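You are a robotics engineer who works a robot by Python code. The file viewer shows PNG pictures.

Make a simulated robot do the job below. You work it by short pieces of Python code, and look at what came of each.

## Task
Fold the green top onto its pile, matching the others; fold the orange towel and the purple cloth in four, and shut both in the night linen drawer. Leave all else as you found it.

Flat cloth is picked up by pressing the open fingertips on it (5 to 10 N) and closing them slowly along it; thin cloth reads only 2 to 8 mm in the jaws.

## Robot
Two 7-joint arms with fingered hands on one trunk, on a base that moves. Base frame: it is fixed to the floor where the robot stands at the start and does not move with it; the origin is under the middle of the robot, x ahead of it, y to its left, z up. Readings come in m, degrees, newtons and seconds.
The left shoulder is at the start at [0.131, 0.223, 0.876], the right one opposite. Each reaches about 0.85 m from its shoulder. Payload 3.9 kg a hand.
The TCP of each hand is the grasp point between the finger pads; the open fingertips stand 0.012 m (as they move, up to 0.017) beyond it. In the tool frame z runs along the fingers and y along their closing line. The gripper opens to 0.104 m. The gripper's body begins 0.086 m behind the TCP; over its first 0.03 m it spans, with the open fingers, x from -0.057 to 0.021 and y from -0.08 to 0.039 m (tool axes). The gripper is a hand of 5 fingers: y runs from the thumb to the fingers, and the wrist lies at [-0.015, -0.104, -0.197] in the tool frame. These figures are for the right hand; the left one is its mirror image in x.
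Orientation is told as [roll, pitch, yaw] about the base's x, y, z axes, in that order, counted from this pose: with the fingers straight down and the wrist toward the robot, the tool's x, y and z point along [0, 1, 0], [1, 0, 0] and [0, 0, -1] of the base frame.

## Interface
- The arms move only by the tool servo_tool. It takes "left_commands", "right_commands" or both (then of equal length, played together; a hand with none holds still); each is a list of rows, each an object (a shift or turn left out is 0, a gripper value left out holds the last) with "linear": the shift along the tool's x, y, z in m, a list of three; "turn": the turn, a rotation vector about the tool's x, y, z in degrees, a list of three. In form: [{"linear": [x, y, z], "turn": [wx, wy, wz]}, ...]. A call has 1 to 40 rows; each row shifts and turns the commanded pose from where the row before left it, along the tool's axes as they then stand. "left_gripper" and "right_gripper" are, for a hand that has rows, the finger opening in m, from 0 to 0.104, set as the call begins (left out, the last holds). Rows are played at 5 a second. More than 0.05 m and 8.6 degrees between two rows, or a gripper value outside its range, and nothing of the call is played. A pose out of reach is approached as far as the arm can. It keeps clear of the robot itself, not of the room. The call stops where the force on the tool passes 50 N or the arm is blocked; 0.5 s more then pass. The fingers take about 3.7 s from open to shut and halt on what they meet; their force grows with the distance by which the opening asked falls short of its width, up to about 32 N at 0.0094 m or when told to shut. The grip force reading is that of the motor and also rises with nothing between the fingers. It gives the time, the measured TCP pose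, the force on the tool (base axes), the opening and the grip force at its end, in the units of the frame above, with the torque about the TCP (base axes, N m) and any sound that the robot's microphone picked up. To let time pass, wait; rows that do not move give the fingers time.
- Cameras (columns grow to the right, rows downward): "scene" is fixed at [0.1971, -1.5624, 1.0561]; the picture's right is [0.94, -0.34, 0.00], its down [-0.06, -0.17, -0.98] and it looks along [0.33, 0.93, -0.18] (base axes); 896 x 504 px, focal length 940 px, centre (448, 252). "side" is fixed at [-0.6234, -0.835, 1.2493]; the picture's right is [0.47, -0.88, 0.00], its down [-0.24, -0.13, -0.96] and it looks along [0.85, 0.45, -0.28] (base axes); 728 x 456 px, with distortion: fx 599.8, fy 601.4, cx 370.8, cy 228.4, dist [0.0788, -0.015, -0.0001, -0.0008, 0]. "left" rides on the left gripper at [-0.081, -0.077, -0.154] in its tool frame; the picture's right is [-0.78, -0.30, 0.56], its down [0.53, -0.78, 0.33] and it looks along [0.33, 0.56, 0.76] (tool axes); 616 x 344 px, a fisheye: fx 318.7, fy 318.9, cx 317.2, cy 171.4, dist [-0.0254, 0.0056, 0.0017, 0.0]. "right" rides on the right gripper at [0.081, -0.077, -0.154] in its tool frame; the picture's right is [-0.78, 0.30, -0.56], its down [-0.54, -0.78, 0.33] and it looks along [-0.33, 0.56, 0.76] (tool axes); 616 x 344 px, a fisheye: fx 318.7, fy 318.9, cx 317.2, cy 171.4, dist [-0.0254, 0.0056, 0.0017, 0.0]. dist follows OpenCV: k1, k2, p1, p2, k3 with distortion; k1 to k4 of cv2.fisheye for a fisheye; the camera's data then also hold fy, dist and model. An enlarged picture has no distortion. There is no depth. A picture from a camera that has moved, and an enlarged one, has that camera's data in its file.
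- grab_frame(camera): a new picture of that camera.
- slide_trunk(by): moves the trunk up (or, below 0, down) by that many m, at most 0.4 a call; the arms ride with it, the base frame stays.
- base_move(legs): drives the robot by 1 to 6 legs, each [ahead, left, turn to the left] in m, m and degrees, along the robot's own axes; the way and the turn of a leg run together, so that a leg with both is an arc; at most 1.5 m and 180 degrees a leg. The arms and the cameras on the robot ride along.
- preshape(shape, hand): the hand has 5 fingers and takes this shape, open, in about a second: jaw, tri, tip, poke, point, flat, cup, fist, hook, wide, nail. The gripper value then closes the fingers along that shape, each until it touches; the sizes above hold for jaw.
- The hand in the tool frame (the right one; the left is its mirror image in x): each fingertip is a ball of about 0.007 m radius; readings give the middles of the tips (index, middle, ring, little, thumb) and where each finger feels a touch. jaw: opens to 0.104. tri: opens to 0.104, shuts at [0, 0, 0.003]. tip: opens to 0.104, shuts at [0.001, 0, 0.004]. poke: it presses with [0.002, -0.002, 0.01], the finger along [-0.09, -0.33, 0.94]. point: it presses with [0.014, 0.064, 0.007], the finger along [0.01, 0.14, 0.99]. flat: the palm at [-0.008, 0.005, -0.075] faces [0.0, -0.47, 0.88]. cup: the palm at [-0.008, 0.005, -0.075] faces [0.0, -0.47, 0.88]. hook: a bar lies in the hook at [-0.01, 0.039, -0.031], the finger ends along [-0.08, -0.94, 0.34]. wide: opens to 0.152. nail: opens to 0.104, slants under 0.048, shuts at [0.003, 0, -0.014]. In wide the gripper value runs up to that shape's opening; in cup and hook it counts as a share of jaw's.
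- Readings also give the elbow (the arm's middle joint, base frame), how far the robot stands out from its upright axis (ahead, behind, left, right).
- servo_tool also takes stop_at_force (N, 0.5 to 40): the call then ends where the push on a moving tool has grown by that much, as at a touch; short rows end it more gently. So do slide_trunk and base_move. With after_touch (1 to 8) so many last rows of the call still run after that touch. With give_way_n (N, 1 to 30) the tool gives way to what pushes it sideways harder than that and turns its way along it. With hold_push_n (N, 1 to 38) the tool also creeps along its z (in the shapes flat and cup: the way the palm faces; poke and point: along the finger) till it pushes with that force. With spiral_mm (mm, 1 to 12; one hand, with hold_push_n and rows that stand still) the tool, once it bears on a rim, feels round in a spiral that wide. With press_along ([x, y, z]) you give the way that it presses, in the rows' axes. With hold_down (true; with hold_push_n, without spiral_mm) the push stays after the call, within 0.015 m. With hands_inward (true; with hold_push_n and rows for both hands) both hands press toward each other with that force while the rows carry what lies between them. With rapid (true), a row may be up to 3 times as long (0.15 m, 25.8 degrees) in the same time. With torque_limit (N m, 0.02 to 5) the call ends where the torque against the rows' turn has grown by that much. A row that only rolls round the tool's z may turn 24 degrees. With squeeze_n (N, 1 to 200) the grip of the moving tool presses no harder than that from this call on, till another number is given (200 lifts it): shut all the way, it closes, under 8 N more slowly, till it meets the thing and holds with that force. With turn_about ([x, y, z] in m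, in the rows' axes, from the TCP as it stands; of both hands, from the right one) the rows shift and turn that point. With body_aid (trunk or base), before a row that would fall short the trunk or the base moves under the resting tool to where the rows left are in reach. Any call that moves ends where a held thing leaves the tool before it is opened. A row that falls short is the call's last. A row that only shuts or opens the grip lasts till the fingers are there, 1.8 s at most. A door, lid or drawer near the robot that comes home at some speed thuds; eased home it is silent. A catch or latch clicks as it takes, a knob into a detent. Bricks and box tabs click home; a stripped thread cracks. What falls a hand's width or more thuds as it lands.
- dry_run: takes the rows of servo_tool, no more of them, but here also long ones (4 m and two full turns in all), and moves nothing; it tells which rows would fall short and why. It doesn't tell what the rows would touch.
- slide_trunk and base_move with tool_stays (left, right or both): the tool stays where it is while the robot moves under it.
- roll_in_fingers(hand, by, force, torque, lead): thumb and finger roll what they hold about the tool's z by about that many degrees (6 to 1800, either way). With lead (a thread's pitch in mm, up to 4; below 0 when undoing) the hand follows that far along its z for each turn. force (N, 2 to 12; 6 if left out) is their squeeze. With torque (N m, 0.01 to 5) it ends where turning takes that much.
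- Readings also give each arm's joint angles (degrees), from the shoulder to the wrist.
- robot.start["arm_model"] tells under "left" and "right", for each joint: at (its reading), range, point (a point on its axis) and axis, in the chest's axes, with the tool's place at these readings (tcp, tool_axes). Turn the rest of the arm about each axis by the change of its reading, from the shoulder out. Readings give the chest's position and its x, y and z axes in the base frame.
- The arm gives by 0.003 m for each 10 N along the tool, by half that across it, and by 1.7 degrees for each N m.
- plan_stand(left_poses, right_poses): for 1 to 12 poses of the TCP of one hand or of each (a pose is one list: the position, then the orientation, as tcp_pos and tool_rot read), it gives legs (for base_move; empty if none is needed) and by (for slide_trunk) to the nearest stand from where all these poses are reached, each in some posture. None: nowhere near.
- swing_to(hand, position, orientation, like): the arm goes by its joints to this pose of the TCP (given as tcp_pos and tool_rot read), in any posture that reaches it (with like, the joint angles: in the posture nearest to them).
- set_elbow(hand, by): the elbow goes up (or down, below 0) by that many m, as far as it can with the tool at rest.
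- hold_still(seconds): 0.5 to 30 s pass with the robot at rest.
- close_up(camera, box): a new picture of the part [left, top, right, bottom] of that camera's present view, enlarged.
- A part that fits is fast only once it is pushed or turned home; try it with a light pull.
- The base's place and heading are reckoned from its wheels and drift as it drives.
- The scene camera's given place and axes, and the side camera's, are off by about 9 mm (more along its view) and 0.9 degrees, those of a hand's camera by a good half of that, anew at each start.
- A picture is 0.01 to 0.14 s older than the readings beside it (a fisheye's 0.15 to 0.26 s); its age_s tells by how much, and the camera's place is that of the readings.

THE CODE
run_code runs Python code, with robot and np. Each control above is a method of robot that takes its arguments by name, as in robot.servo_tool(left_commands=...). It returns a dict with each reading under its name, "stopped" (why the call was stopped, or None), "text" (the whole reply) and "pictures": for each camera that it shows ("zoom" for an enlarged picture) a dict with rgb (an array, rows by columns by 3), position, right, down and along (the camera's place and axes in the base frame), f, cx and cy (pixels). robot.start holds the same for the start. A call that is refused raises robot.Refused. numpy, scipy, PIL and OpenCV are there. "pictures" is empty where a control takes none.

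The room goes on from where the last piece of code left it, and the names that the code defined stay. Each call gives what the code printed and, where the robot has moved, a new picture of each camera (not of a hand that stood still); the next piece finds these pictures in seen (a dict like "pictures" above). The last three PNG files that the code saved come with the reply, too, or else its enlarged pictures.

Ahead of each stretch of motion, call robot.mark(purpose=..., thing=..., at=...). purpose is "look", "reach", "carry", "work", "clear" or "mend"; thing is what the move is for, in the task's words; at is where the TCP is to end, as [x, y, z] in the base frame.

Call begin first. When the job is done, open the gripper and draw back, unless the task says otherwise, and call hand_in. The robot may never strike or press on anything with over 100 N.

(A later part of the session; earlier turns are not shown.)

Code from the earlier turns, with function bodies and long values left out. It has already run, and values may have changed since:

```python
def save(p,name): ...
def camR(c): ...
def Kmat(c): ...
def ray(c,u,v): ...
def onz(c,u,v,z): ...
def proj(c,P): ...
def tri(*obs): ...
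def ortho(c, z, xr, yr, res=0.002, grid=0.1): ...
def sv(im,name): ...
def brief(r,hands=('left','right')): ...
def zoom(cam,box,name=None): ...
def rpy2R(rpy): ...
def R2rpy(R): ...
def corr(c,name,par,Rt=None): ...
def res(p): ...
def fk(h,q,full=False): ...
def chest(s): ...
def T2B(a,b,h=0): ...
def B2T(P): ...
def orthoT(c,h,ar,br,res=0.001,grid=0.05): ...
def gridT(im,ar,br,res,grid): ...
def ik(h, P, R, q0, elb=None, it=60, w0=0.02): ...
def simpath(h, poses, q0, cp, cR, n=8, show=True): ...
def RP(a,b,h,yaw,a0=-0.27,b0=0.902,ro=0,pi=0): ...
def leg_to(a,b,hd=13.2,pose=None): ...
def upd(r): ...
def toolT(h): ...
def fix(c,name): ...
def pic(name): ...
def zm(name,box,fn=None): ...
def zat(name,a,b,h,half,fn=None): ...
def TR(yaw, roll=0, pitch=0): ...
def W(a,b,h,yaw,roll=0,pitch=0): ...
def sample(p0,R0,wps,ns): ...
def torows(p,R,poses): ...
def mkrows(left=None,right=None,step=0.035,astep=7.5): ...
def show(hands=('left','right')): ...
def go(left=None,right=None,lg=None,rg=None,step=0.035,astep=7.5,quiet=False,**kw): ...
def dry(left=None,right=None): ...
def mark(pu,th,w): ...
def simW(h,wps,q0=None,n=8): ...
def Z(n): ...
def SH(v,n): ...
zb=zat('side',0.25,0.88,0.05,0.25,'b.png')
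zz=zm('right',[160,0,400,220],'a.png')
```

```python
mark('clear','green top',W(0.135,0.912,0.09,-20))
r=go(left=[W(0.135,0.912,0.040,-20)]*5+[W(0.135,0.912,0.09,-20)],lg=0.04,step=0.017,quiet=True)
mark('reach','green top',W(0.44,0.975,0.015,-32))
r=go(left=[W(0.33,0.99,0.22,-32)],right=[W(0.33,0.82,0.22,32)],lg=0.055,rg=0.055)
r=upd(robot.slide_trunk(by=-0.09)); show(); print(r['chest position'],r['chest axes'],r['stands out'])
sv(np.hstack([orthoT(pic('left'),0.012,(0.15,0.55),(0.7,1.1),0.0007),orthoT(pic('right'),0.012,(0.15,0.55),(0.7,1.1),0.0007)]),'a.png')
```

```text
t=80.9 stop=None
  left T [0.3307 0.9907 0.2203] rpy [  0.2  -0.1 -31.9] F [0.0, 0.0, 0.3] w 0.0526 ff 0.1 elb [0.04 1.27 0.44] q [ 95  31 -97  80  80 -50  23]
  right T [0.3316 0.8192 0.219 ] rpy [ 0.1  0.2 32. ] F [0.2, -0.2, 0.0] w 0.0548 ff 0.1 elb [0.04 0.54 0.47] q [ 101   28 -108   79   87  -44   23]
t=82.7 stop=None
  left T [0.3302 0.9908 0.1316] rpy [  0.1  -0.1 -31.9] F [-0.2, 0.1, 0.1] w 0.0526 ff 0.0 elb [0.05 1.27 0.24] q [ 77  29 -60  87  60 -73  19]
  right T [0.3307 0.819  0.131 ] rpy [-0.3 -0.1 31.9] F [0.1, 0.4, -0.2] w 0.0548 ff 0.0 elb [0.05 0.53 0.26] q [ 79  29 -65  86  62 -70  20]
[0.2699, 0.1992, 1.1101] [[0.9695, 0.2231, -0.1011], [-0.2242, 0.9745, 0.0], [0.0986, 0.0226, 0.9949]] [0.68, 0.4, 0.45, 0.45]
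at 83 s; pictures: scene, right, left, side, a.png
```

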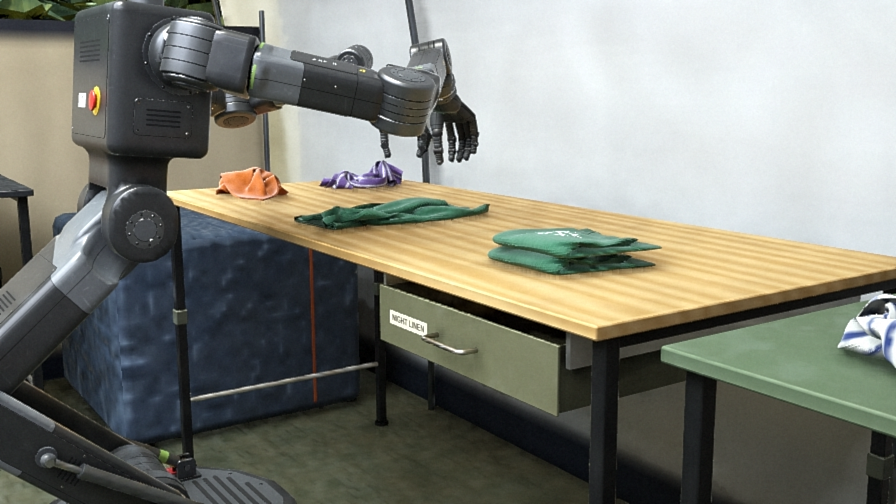

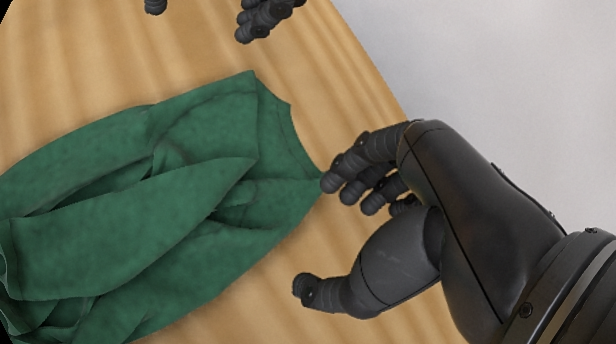

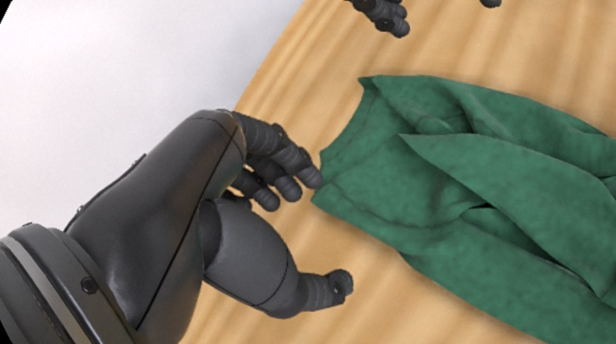

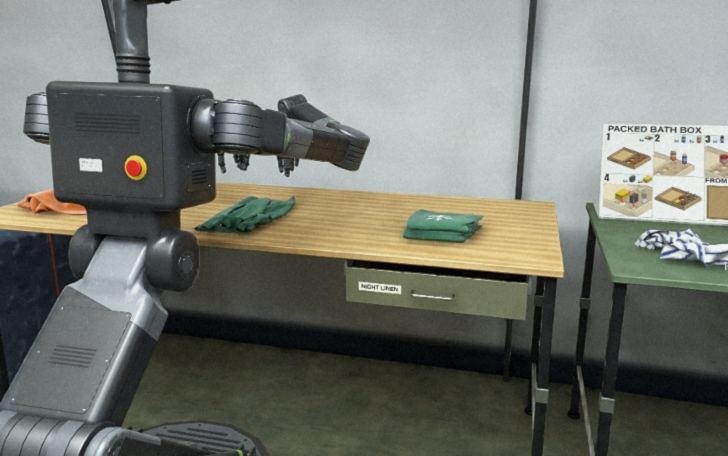

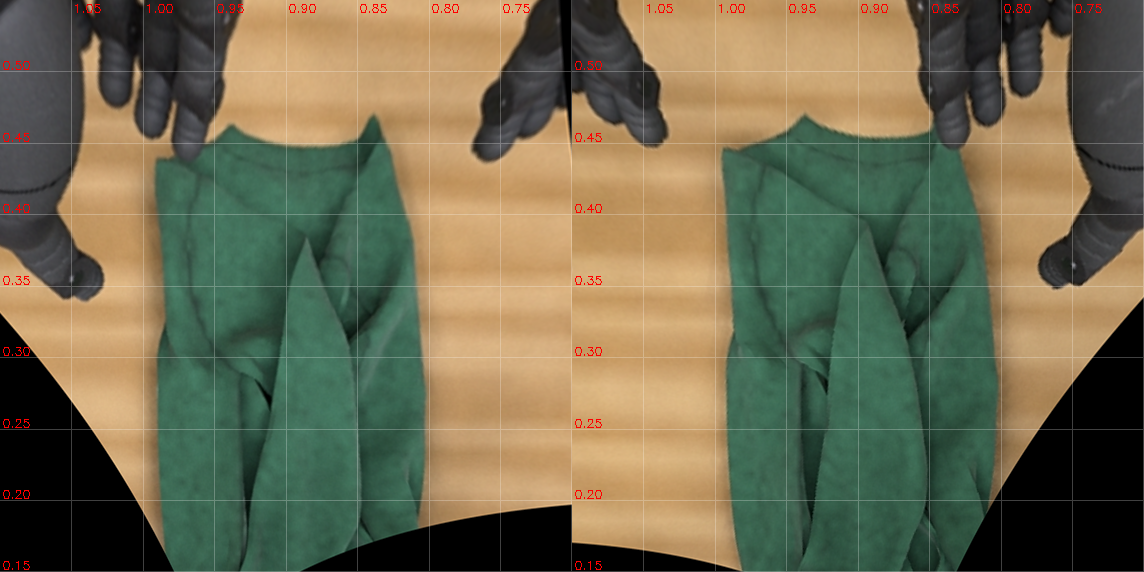

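```python
gl=W(0.43,0.968,0.03,-34,0,4); gr=W(0.434,0.846,0.03,34,0,4)
dry(left=[gl,W(0.43,0.968,0.015,-34,0,4),W(0.27,0.975,0.2,-30,0,-10),W(0.10,0.975,0.05,-25,0,-25)],right=[gr,W(0.434,0.846,0.015,34,0,4),W(0.27,0.835,0.2,30,0,-10),W(0.10,0.835,0.05,25,0,-25)])
_=simW('left',[gl,W(0.43,0.968,0.015,-34,0,4),W(0.27,0.975,0.2,-30,0,-10),W(0.10,0.975,0.05,-25,0,-25)])
```

```text
every row is in reach
left fingertips at the last pose, as now bent (base frame): [[0.646, 0.341, 0.836], [0.65, 0.358, 0.836], [0.653, 0.375, 0.84], [0.652, 0.389, 0.852], [0.586, 0.36, 0.808]]
right fingertips at the last pose, as now bent (base frame): [[0.67, 0.243, 0.837], [0.68, 0.23, 0.838], [0.69, 0.215, 0.841], [0.697, 0.202, 0.852], [0.623, 0.198, 0.808]]
left [0.43 0.97 0.03] q [ 79   6 -63  35  66 -57 -11] err 0.000 0.0 elb [0.08 1.14 0.24] wr [0.36 1.03 0.23]
left [0.43 0.97 0.02] q [ 78   5 -64  33  66 -56 -12] err 0.000 0.0 elb [0.08 1.14 0.24] wr [0.36 1.03 0.22]
left [0.27 0.98 0.2 ] q [ 79  36 -60 108  56 -74  35] err 0.000 0.0 elb [0.03 1.31 0.26] wr [0.16 1.06 0.38]
left [0.1  0.98 0.05] q [ 42  49 -74 143  -7 -69  66] err 0.000 0.0 elb [-0.09  1.36  0.15] wr [-0.06  1.06  0.18]
at 83 s; pictures: scene, side
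```

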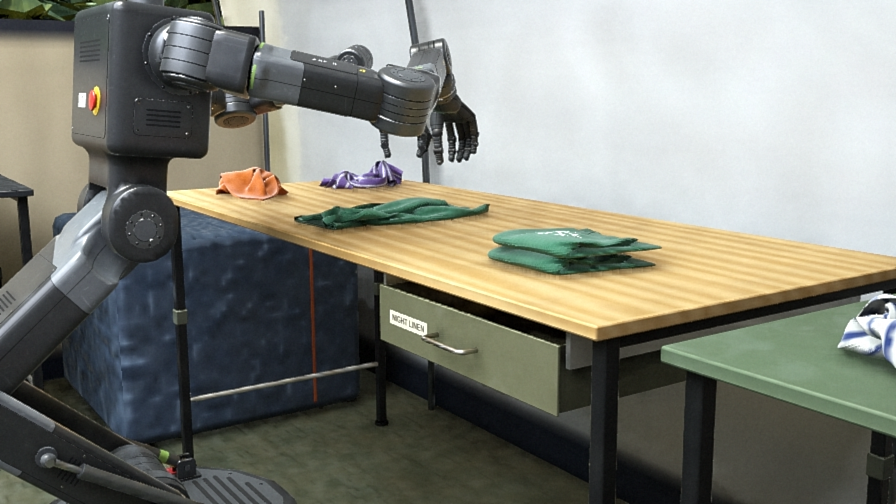

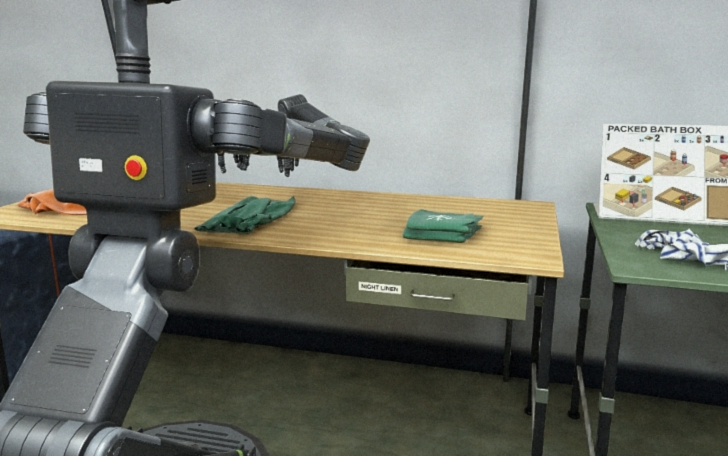

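```python
mark('reach','green top',gl)
r=go(left=[W(0.425,0.969,0.06,-34,0,4),gl],right=[W(0.43,0.844,0.06,34,0,4),gr],step=[0.03,0.012])
r=upd(robot.servo_tool(left_commands=Z(9),right_commands=Z(9),hold_push_n=7)); show(); print(r.get('left_touch'),r.get('right_touch'),r['left_moment'],r['right_moment'])
zm('right',[230,130,410,310],'a.png'); zm('left',[230,130,410,310],'b.png');
```

```text
t=85.4 stop=None
  left T [0.4304 0.9677 0.0293] rpy [  0.    4.  -34.3] F [-0.1, -0.2, 0.2] w 0.0526 ff 0.1 elb [0.08 1.15 0.24] q [ 78   7 -61  37  64 -58 -10]
  right T [0.434  0.8469 0.0277] rpy [ 0.1  4.1 34.1] F [0.2, 0.1, 0.0] w 0.0548 ff 0.2 elb [0.08 0.68 0.25] q [ 80   4 -64  32  67 -56 -12]
t=87.7 stop=None
  left T [0.4294 0.9668 0.0187] rpy [ -0.1   3.2 -34.4] F [-0.3, 0.7, 7.6] w 0.0543 ff 0.1 elb [0.08 1.15 0.23] q [ 77   6 -60  36  64 -57 -11]
  right T [0.4334 0.8468 0.0169] rpy [ 0.2  3.4 34. ] F [0.8, -1.5, 9.2] w 0.0555 ff 0.0 elb [0.08 0.68 0.24] q [ 79   3 -64  30  67 -55 -13]
None [[0.0104, 0.0364, 0.0115], [-0.0091, 0.034, 0.0124], None, None, None] [-0.12, -0.2, 0.02] [0.18, -0.16, -0.06]
at 88 s; pictures: scene, right, left, side, a.png, b.png
```

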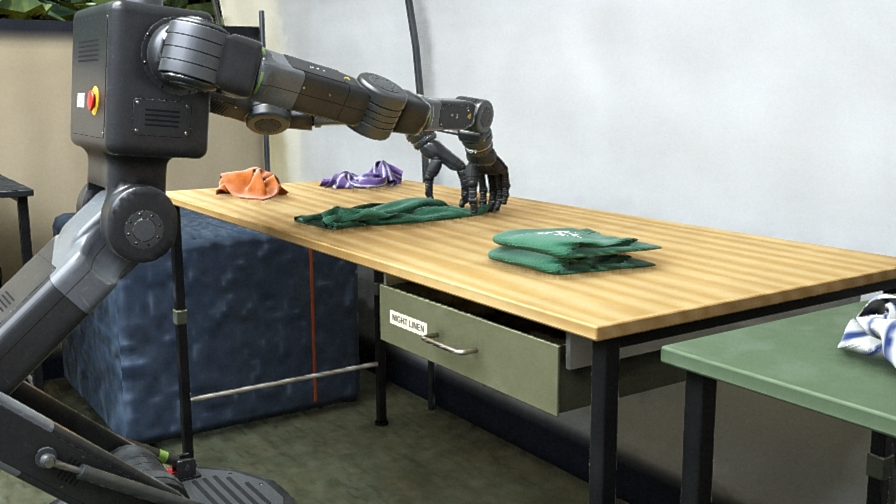

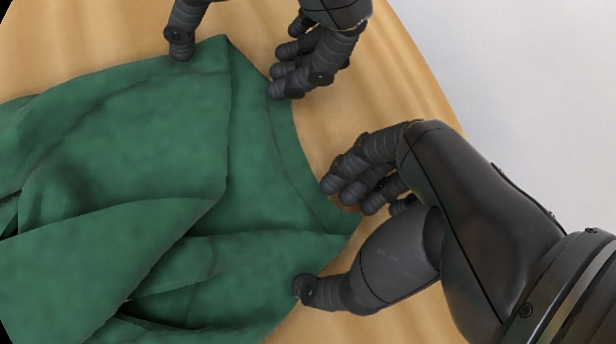

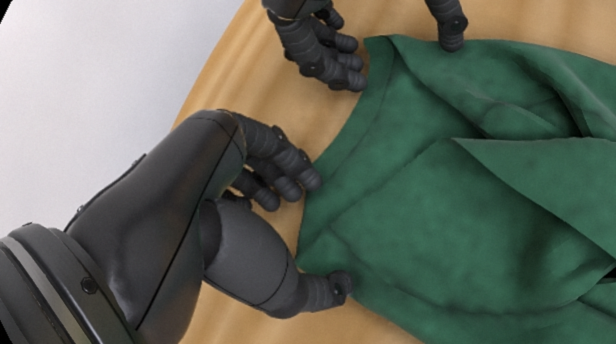

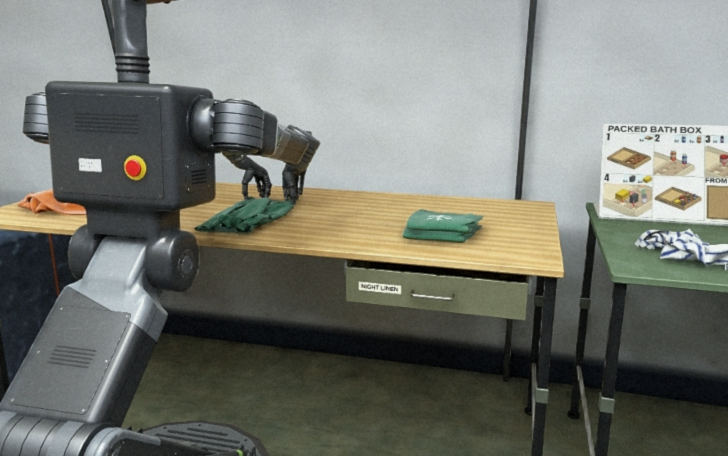

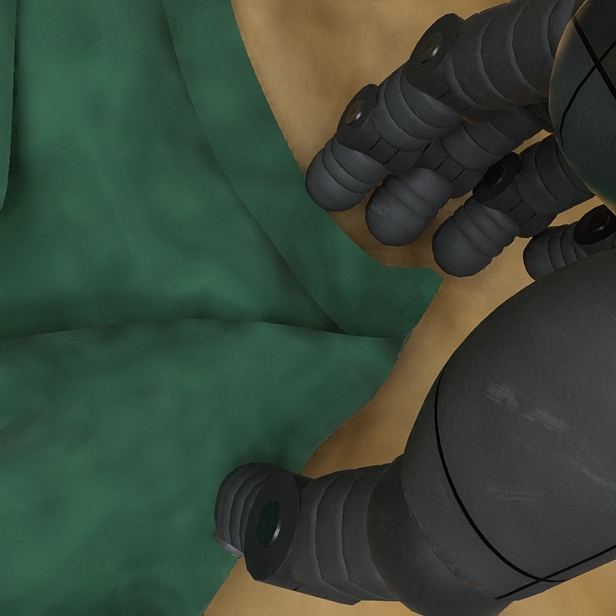

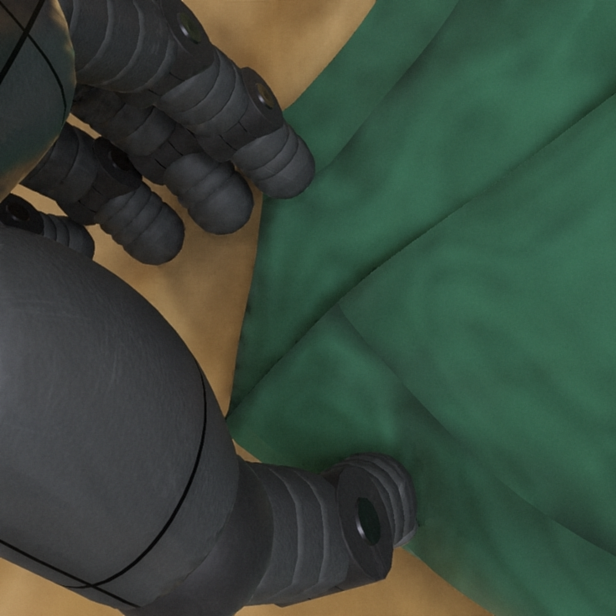

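```python
show()
mark('work','green top',gl)
r=upd(robot.servo_tool(left_commands=SH([0,-0.012,0],9)+Z(3),right_commands=SH([0,-0.012,0],9)+Z(3),left_gripper=0.0,right_gripper=0.0,hold_push_n=7)); show()
print(r['left_fingertips'],r['right_fingertips'])
zm('right',[230,150,390,310],'a.png'); zm('left',[250,140,410,300],'b.png');
```

```text
t=87.7 stop=None
  left T [0.4294 0.9668 0.0187] rpy [ -0.1   3.2 -34.4] F [-0.3, 0.7, 7.6] w 0.0543 ff 0.1 elb [0.08 1.15 0.23] q [ 77   6 -60  36  64 -57 -11]
  right T [0.4334 0.8468 0.0169] rpy [ 0.2  3.4 34. ] F [0.8, -1.5, 9.2] w 0.0555 ff 0.0 elb [0.08 0.68 0.24] q [ 79   3 -64  30  67 -55 -13]
t=90.7 stop=None
  left T [0.4191 0.9734 0.0181] rpy [ -0.1   3.7 -34.4] F [0.7, -1.1, 6.5] w 0.0 ff 32.2 elb [0.08 1.16 0.23] q [ 75  10 -61  43  62 -58  -8]
  right T [0.4223 0.8417 0.0155] rpy [ 0.3  4.  34.1] F [-1.1, 2.1, 4.9] w 0.0 ff 32.9 elb [0.08 0.66 0.24] q [ 77   7 -64  38  66 -56  -9]
[[-0.0047, 0.0065, 0.0042], [0.0105, 0.0045, 0.0061], [0.027, -0.0007, -0.0004], [0.0421, 0.0017, -0.0118], [-0.0006, -0.0075, 0.0037]] [[0.008, 0.004, 0.0039], [-0.0106, 0.0005, 0.0042], [-0.028, 0.0005, 0.0], [-0.0418, 0.0006, -0.0119], [-0.0002, -0.0113, 0.0015]]
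at 91 s; pictures: scene, right, left, side, a.png, b.png
```

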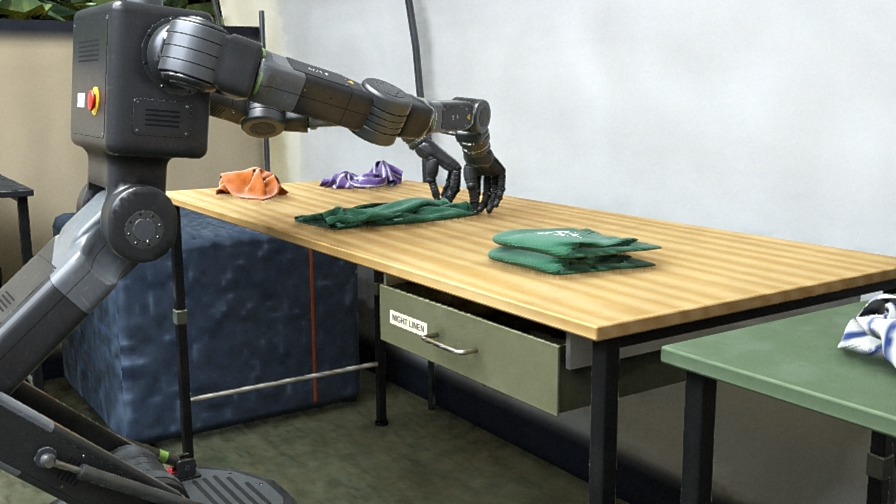

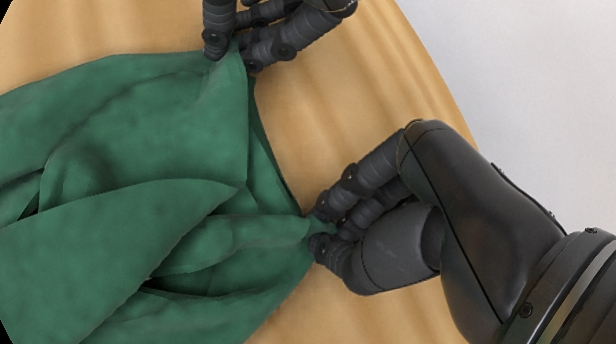

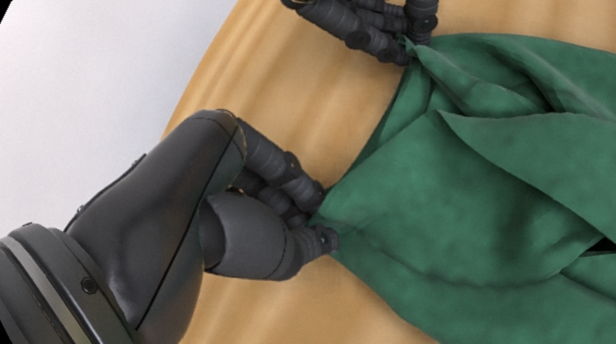

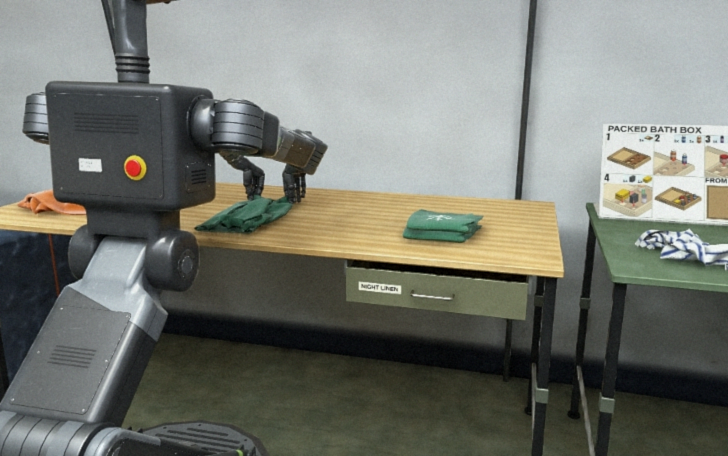

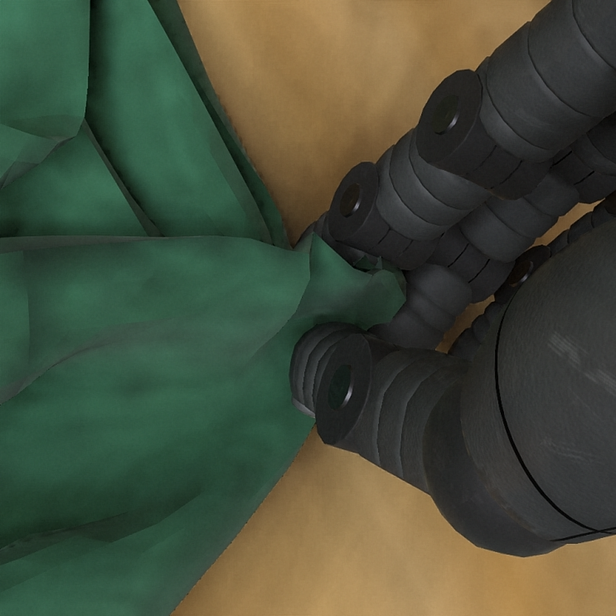

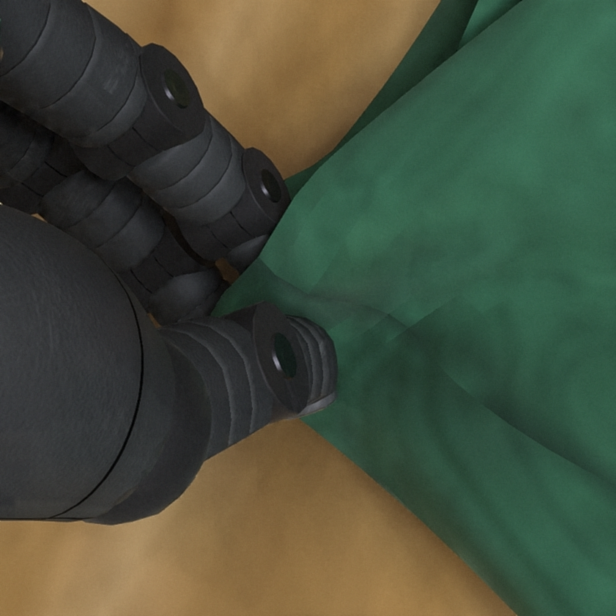

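```python
show()
mark('work','green top',W(0.26,0.905,0.175,0))
r=go(left=[W(0.405,0.974,0.05,-34,0,2),W(0.345,0.975,0.125,-33,0,-3),W(0.26,0.975,0.175,-32,0,-8)],
     right=[W(0.408,0.840,0.05,34,0,2),W(0.347,0.838,0.125,33,0,-3),W(0.26,0.836,0.175,32,0,-8)],step=0.018)
za=zat('scene',0.25,0.9,0.08,0.28,'a.png'); zb=zat('side',0.25,0.88,0.08,0.25,'b.png')
```

```text
t=90.7 stop=None
  left T [0.4191 0.9734 0.0181] rpy [ -0.1   3.7 -34.4] F [0.7, -1.1, 6.5] w 0.0 ff 32.2 elb [0.08 1.16 0.23] q [ 75  10 -61  43  62 -58  -8]
  right T [0.4223 0.8417 0.0155] rpy [ 0.3  4.  34.1] F [-1.1, 2.1, 4.9] w 0.0 ff 32.9 elb [0.08 0.66 0.24] q [ 77   7 -64  38  66 -56  -9]
t=94.5 stop=None
  left T [0.2602 0.9749 0.1709] rpy [  0.1  -7.7 -31.8] F [0.0, -1.7, 0.1] w 0.0 ff 31.6 elb [0.03 1.3  0.23] q [ 72  35 -56 110  54 -77  32]
  right T [0.2604 0.8346 0.1706] rpy [-0.1 -7.6 31.9] F [0.3, 2.6, -0.7] w 0.0 ff 31.5 elb [0.03 0.5  0.24] q [ 75  36 -60 109  55 -74  33]
at 95 s; pictures: scene, right, left, side, a.png, b.png
```

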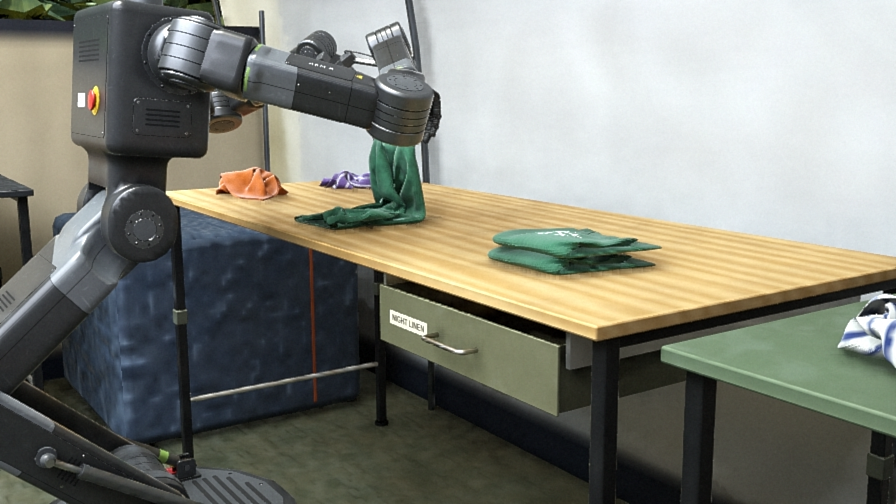

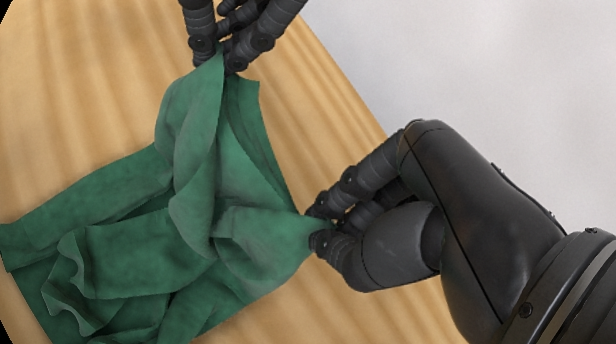

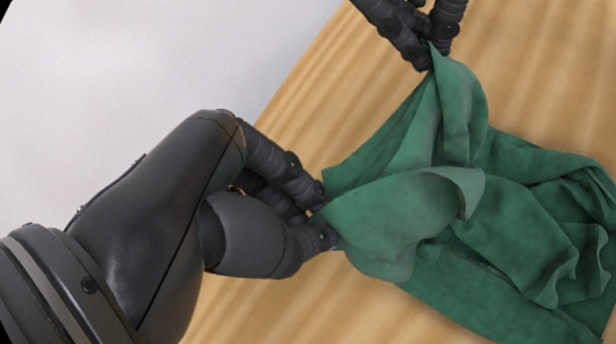

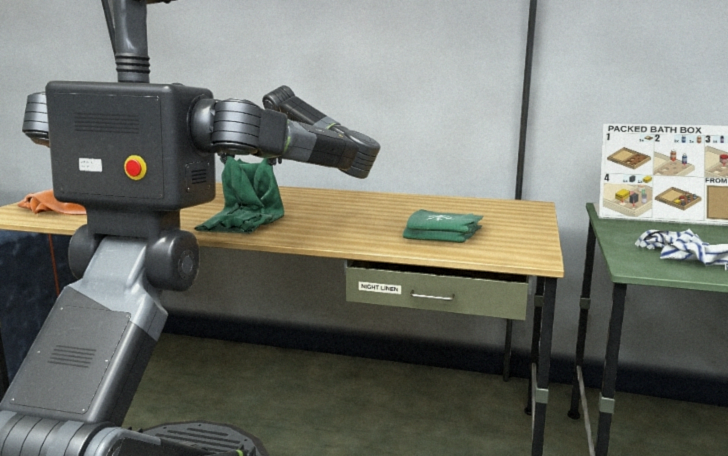

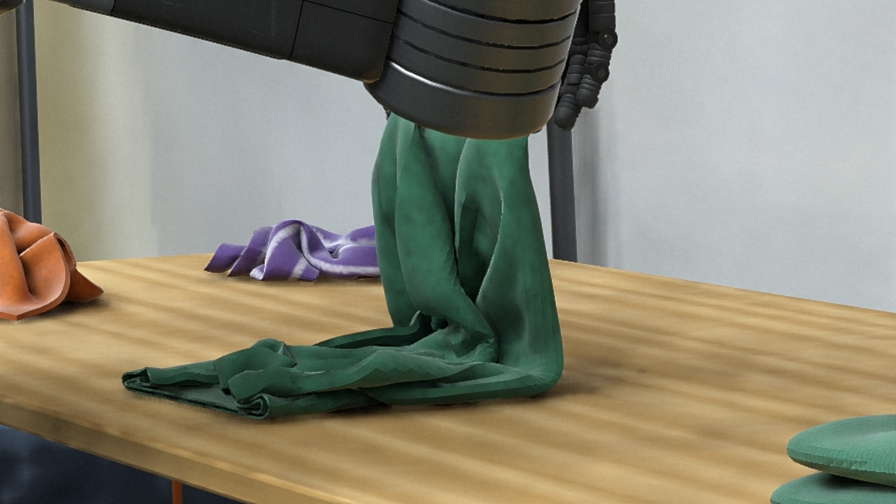

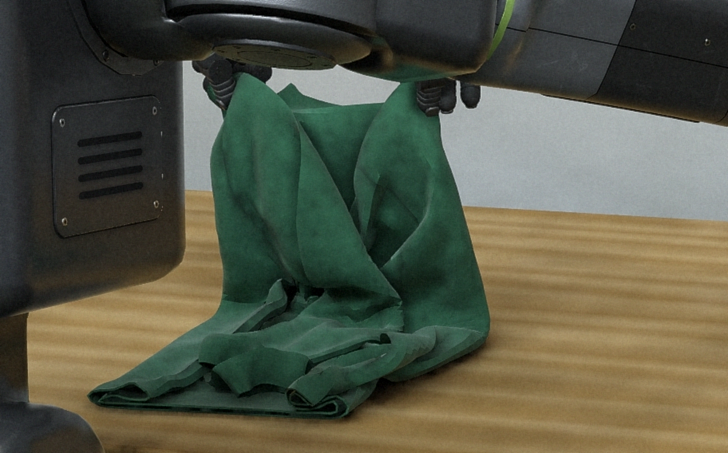

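```python
mark('work','green top',W(0.10,0.903,0.055,0))
r=go(left=[W(0.18,0.972,0.145,-34,0,-12),W(0.125,0.970,0.09,-36,0,-16),W(0.10,0.969,0.058,-38,0,-18)],
     right=[W(0.18,0.834,0.145,34,0,-12),W(0.125,0.832,0.09,36,0,-16),W(0.10,0.831,0.058,38,0,-18)],step=0.016)
za=zat('scene',0.17,0.9,0.04,0.2,'a.png'); zb=zat('side',0.17,0.88,0.04,0.2,'b.png')
sv(np.hstack([orthoT(pic('left'),0.03,(0.0,0.4),(0.7,1.1),0.0007),orthoT(pic('right'),0.03,(0.0,0.4),(0.7,1.1),0.0007)]),'c.png')
```

```text
t=98.9 stop=None
  left T [0.1008 0.9686 0.058 ] rpy [ -0.  -18.1 -37.7] F [-0.2, -0.7, 0.5] w 0.0 ff 31.7 elb [-0.09  1.37  0.16] q [ 42  50 -62 141  19 -62  46]
  right T [0.1006 0.8307 0.0584] rpy [  0.1 -18.   38. ] F [0.7, 1.5, -0.5] w 0.0 ff 32.2 elb [-0.09  0.43  0.17] q [ 46  53 -66 140  20 -59  48]
at 100 s; pictures: scene, right, left, side, a.png, b.png, c.png
```

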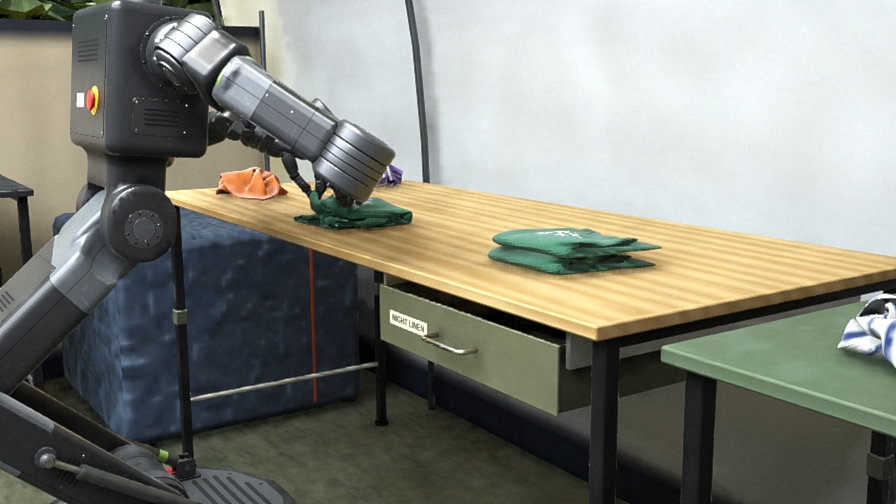

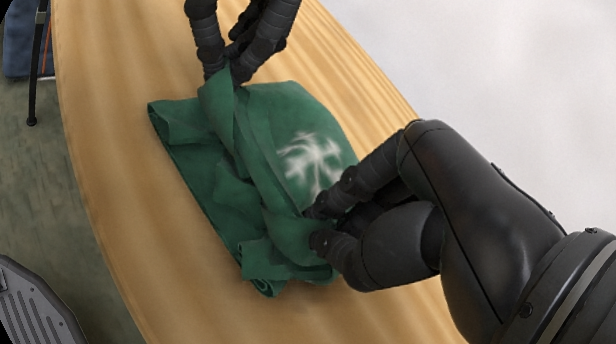

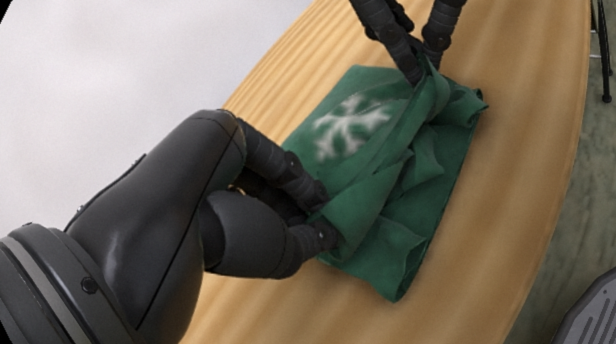

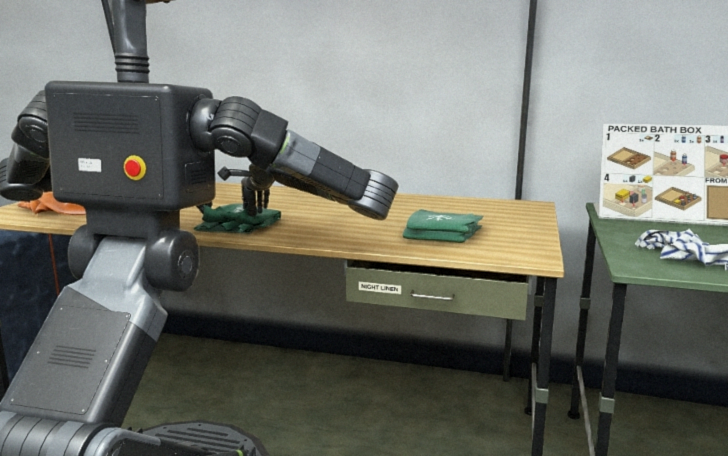

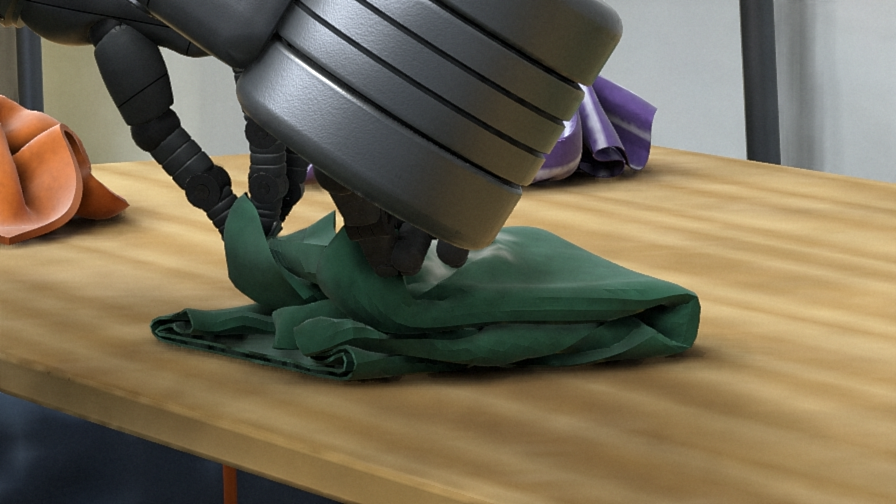

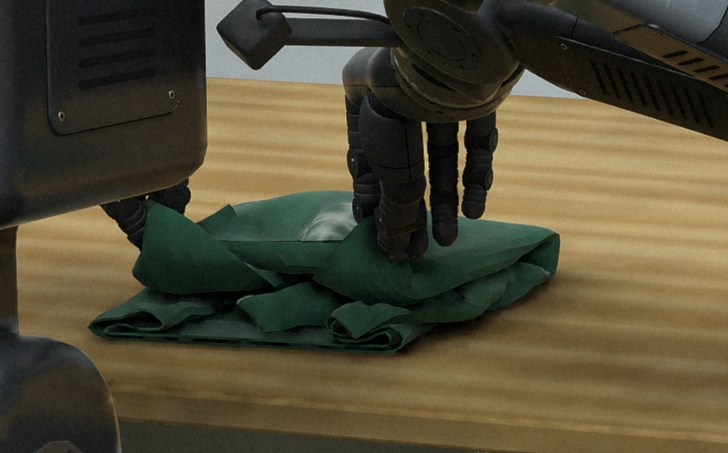

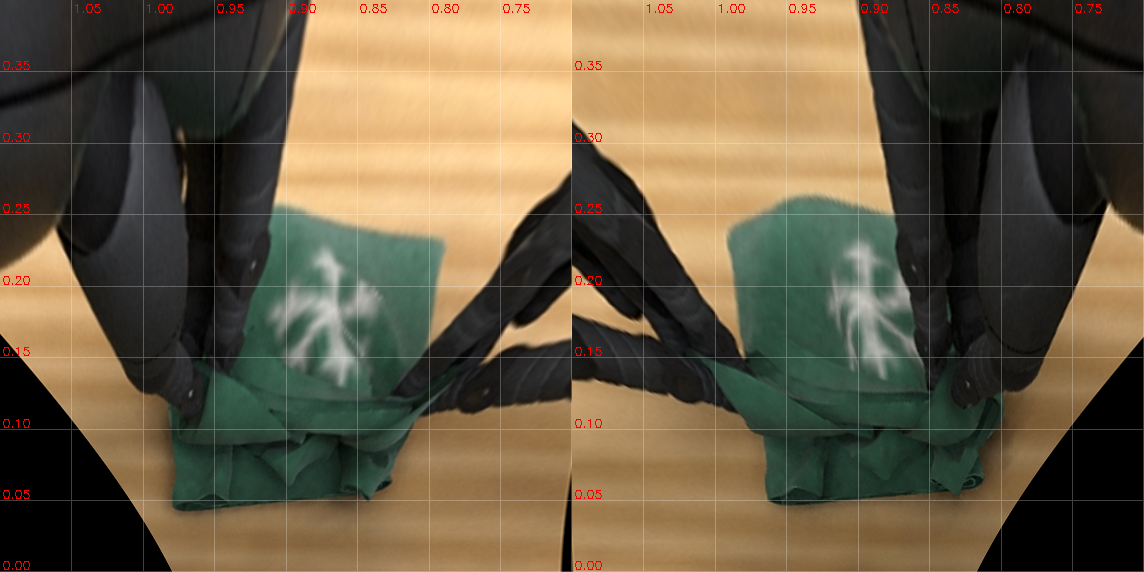

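```python
mark('clear','green top',W(0.07,0.9,0.16,0))
r=go(left=[W(0.097,0.969,0.052,-38,0,-18)]*4+[W(0.085,0.975,0.056,-40,0,-16),W(0.06,0.99,0.068,-46,0,-10)],
     right=[W(0.097,0.831,0.052,38,0,-18)]*4+[W(0.085,0.825,0.056,40,0,-16),W(0.06,0.81,0.068,46,0,-10)],lg=0.035,rg=0.035,step=0.012,quiet=True)
r=go(left=[W(0.09,1.06,0.17,-45,0,0)],right=[W(0.09,0.76,0.17,45,0,0)],lg=0.06,rg=0.06)
za=zat('scene',0.17,0.9,0.02,0.18,'a.png'); zb=zat('side',0.17,0.88,0.02,0.18,'b.png')
sv(np.hstack([orthoT(zat('left',0.15,0.9,0.02,0.16),0.02,(0.0,0.35),(0.72,1.08),0.0006),orthoT(zat('right',0.15,0.9,0.02,0.16),0.02,(0.0,0.35),(0.72,1.08),0.0006)]),'c.png')
```

```text
!! left short by 0.012 t: 102.4
left_tcp_pos: [0.5848, 0.3571, 0.8402]
left_tool_rot: [0.2, -12.0, -31.1]
left_contact_force: [-0.2, 0.1, 0.2]
left_moment: [0.01, -0.01, -0.01]
left_grip_width: 0.0352
left_finger_force: 0.0
left_shape: jaw
left_fingertips: [[-0.0058, 0.0234, 0.0041], [0.0112, 0.0254, 0.0039], [0.027, 0.0254, 0.0001], [0.0422, 0.0273, -0.0121], [-0.0005, -0.0259, 0.0032]]
left_joint angles: [46.4, 55.4, 
  !! right short by 0.012 t: 102.4
left_tcp_pos: [0.5848, 0.3571, 0.8402]
left_tool_rot: [0.2, -12.0, -31.1]
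left_contact_force: [-0.2, 0.1, 0.2]
left_moment: [0.01, -0.01, -0.01]
left_grip_width: 0.0352
left_finger_force: 0.0
left_shape: jaw
left_fingertips: [[-0.0058, 0.0234, 0.0041], [0.0112, 0.0254, 0.0039], [0.027, 0.0254, 0.0001], [0.0422, 0.0273, -0.0121], [-0.0005, -0.0259, 0.0032]]
left_joint angles: [46.4, 55.4, 
t=104.2 stop=None
  left T [0.0908 1.0604 0.1697] rpy [ -0.1   0.3 -45. ] F [-0.2, 0.2, 0.2] w 0.0589 ff 0.1 elb [-0.08  1.41  0.27] q [ 71  63 -53 138  77 -75  26]
  right T [0.0898 0.7607 0.171 ] rpy [-0.3 -0.3 45. ] F [0.4, 0.1, -0.2] w 0.0604 ff 0.1 elb [-0.07  0.4   0.28] q [ 75  61 -58 138  76 -74  30]
at 104 s; pictures: scene, right, left, side, a.png, b.png, c.png
```

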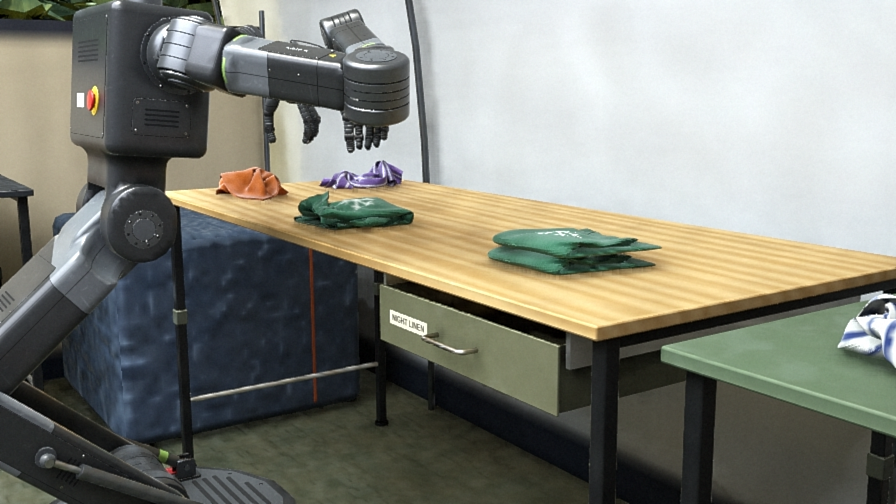

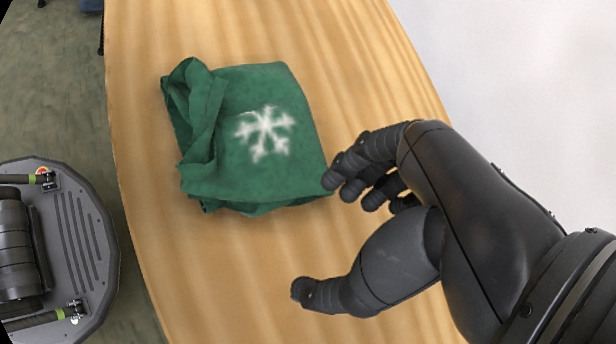

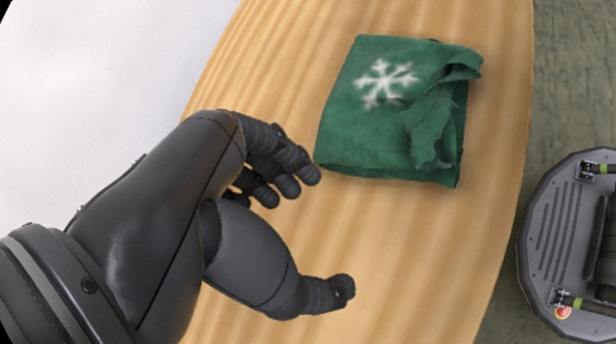

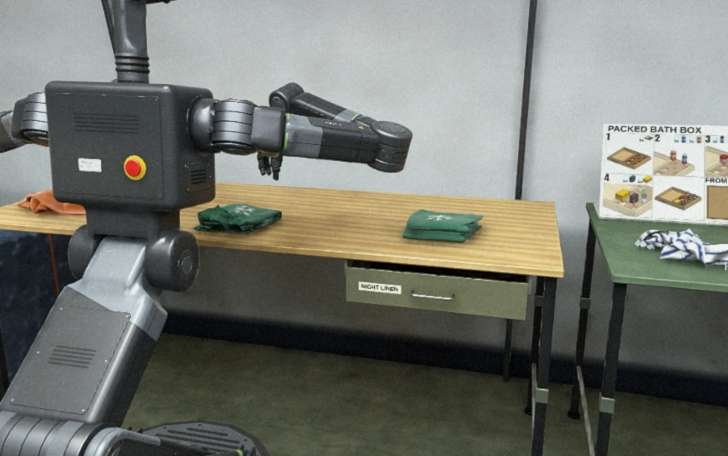

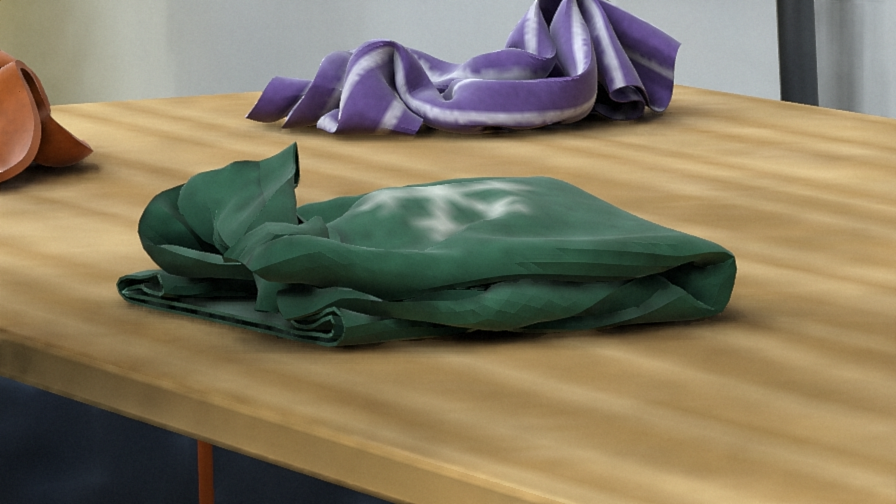

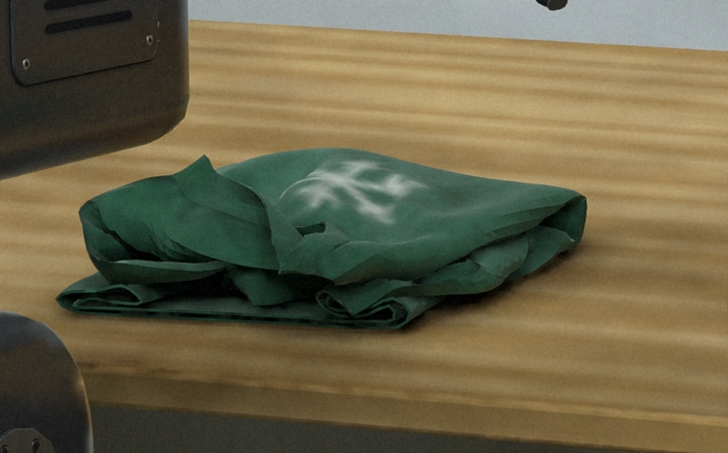

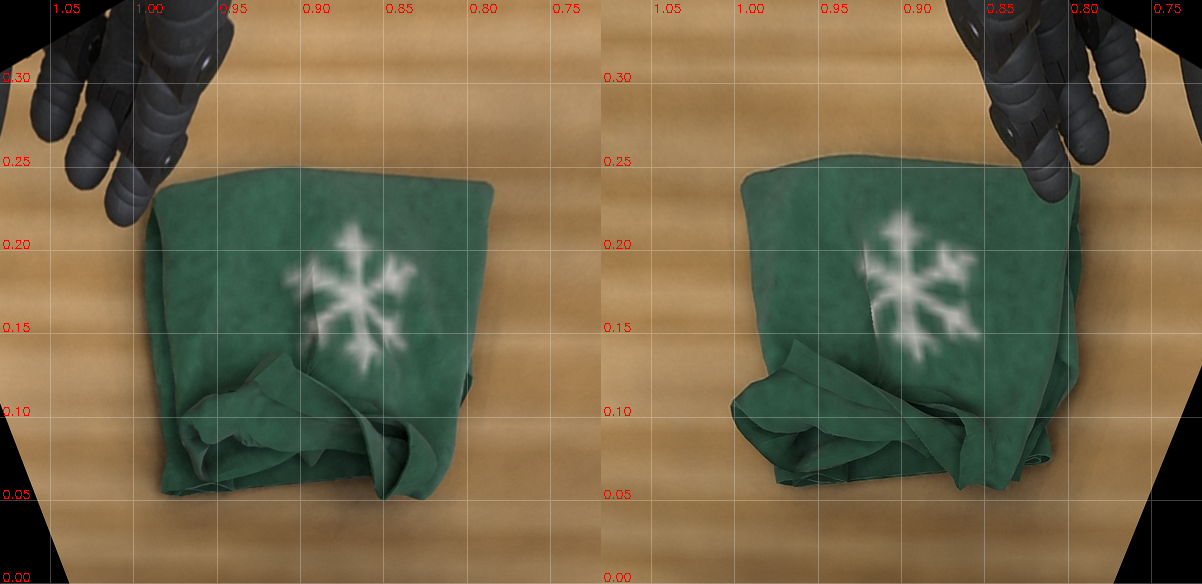

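```python
def turnpath(y0,y1,p0,p1,h,n=6):
    return [W(p0[0]+(p1[0]-p0[0])*s,p0[1]+(p1[1]-p0[1])*s,h,y0+(y1-y0)*s) for s in np.linspace(0,1,n+1)]
for y0,y1 in((125,-55),(-50,130),(135,-45)):
    print(y0,y1)
    pth=[W(0.175,0.895,0.1,y0)]+turnpath(y0,y1,(0.175,0.895),(0.25,0.82),0.04,4)
    dry(right=pth); _=simW('right',pth)
```

```text
125 -55
every row is in reach
right fingertips at the last pose, as now bent (base frame): [[0.828, 0.217, 0.811], [0.817, 0.204, 0.811], [0.806, 0.192, 0.815], [0.797, 0.179, 0.827], [0.768, 0.262, 0.812]]
right [0.17 0.9  0.1 ] q [ 79  20 -69  81 106 -87 -67] err 0.000 0.0 elb [0.06 0.58 0.25] wr [0.25 0.82 0.3 ]
right [0.17 0.9  0.04] q [ 75  21 -75  79 105 -81 -72] err 0.000 0.0 elb [0.06 0.58 0.23] wr [0.25 0.82 0.24]
right [0.19 0.88 0.04] q [ 73  33 -76  97  85 -59 -23] err 0.000 0.0 elb [0.03 0.52 0.22] wr [0.19 0.77 0.24]
right [0.21 0.86 0.04] q [ 70  35 -75 109  48 -66  39] err 0.000 0.0 elb [0.01 0.51 0.21] wr [0.14 0.79 0.24]
right [0.23 0.84 0.04] q [ 70  26 -77 107  32 -94  82] err 0.000 0.0 elb [0.04 0.55 0.2 ] wr [0.13 0.84 0.24]
right [0.25 0.82 0.04] q [  81   15  -88   89   46 -110  123] err 0.000 0.0 elb [0.07 0.61 0.25] wr [0.18 0.9  0.24]
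-50 130
every row is in reach
right fingertips at the last pose, as now bent (base frame): [[0.763, 0.254, 0.811], [0.773, 0.268, 0.811], [0.784, 0.282, 0.815], [0.791, 0.295, 0.827], [0.827, 0.214, 0.812]]
right [0.17 0.9  0.1 ] q [  98    6  -98   99   68 -111  140] err 0.000 0.0 elb [0.09 0.67 0.34] wr [0.1  0.97 0.3 ]
right [0.17 0.9  0.04] q [ 102    2 -113   97   72  -97  146] err 0.000 0.0 elb [0.09 0.69 0.36] wr [0.1  0.97 0.24]
right [0.19 0.88 0.04] q [ 101   19 -113  111   49  -77  108] err 0.000 0.0 elb [0.08 0.59 0.35] wr [0.09 0.87 0.24]
right [0.21 0.86 0.04] q [  97   35 -109  108   57  -44   49] err 0.000 0.0 elb [0.04 0.51 0.33] wr [0.14 0.78 0.24]
right [0.23 0.84 0.04] q [ 87  35 -94  86 108 -51 -43] err 0.000 0.0 elb [0.04 0.51 0.29] wr [0.24 0.73 0.24]
right [0.25 0.82 0.04] q [ 83  19 -83  54 116 -89 -97] err 0.000 0.0 elb [0.07 0.59 0.26] wr [0.33 0.75 0.24]
135 -45
every row is in reach
right fingertips at the last pose, as now bent (base frame): [[0.831, 0.223, 0.811], [0.822, 0.208, 0.811], [0.813, 0.194, 0.815], [0.807, 0.18, 0.827], [0.764, 0.257, 0.812]]
right [0.17 0.9  0.1 ] q [ 80  17 -71  76 109 -92 -77] err 0.000 0.0 elb [0.07 0.6  0.25] wr [0.26 0.83 0.3 ]
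right [0.17 0.9  0.04] q [ 78  18 -78  74 109 -86 -82] err 0.000 0.0 elb [0.07 0.6  0.24] wr [0.26 0.83 0.24]
right [0.19 0.88 0.04] q [ 75  32 -77  92  94 -61 -37] err 0.000 0.0 elb [0.03 0.52 0.23] wr [0.21 0.77 0.24]
right [0.21 0.86 0.04] q [ 73  37 -79 107  57 -59  27] err 0.000 0.0 elb [0.02 0.5  0.23] wr [0.15 0.77 0.24]
right [0.23 0.84 0.04] q [ 71  29 -78 108  34 -86  74] err 0.000 0.0 elb [0.03 0.54 0.21] wr [0.13 0.82 0.24]
right [0.25 0.82 0.04] q [  79   18  -85   94   41 -107  114] err 0.000 0.0 elb [0.07 0.6  0.24] wr [0.17 0.88 0.24]
at 104 s; pictures: scene, side
```

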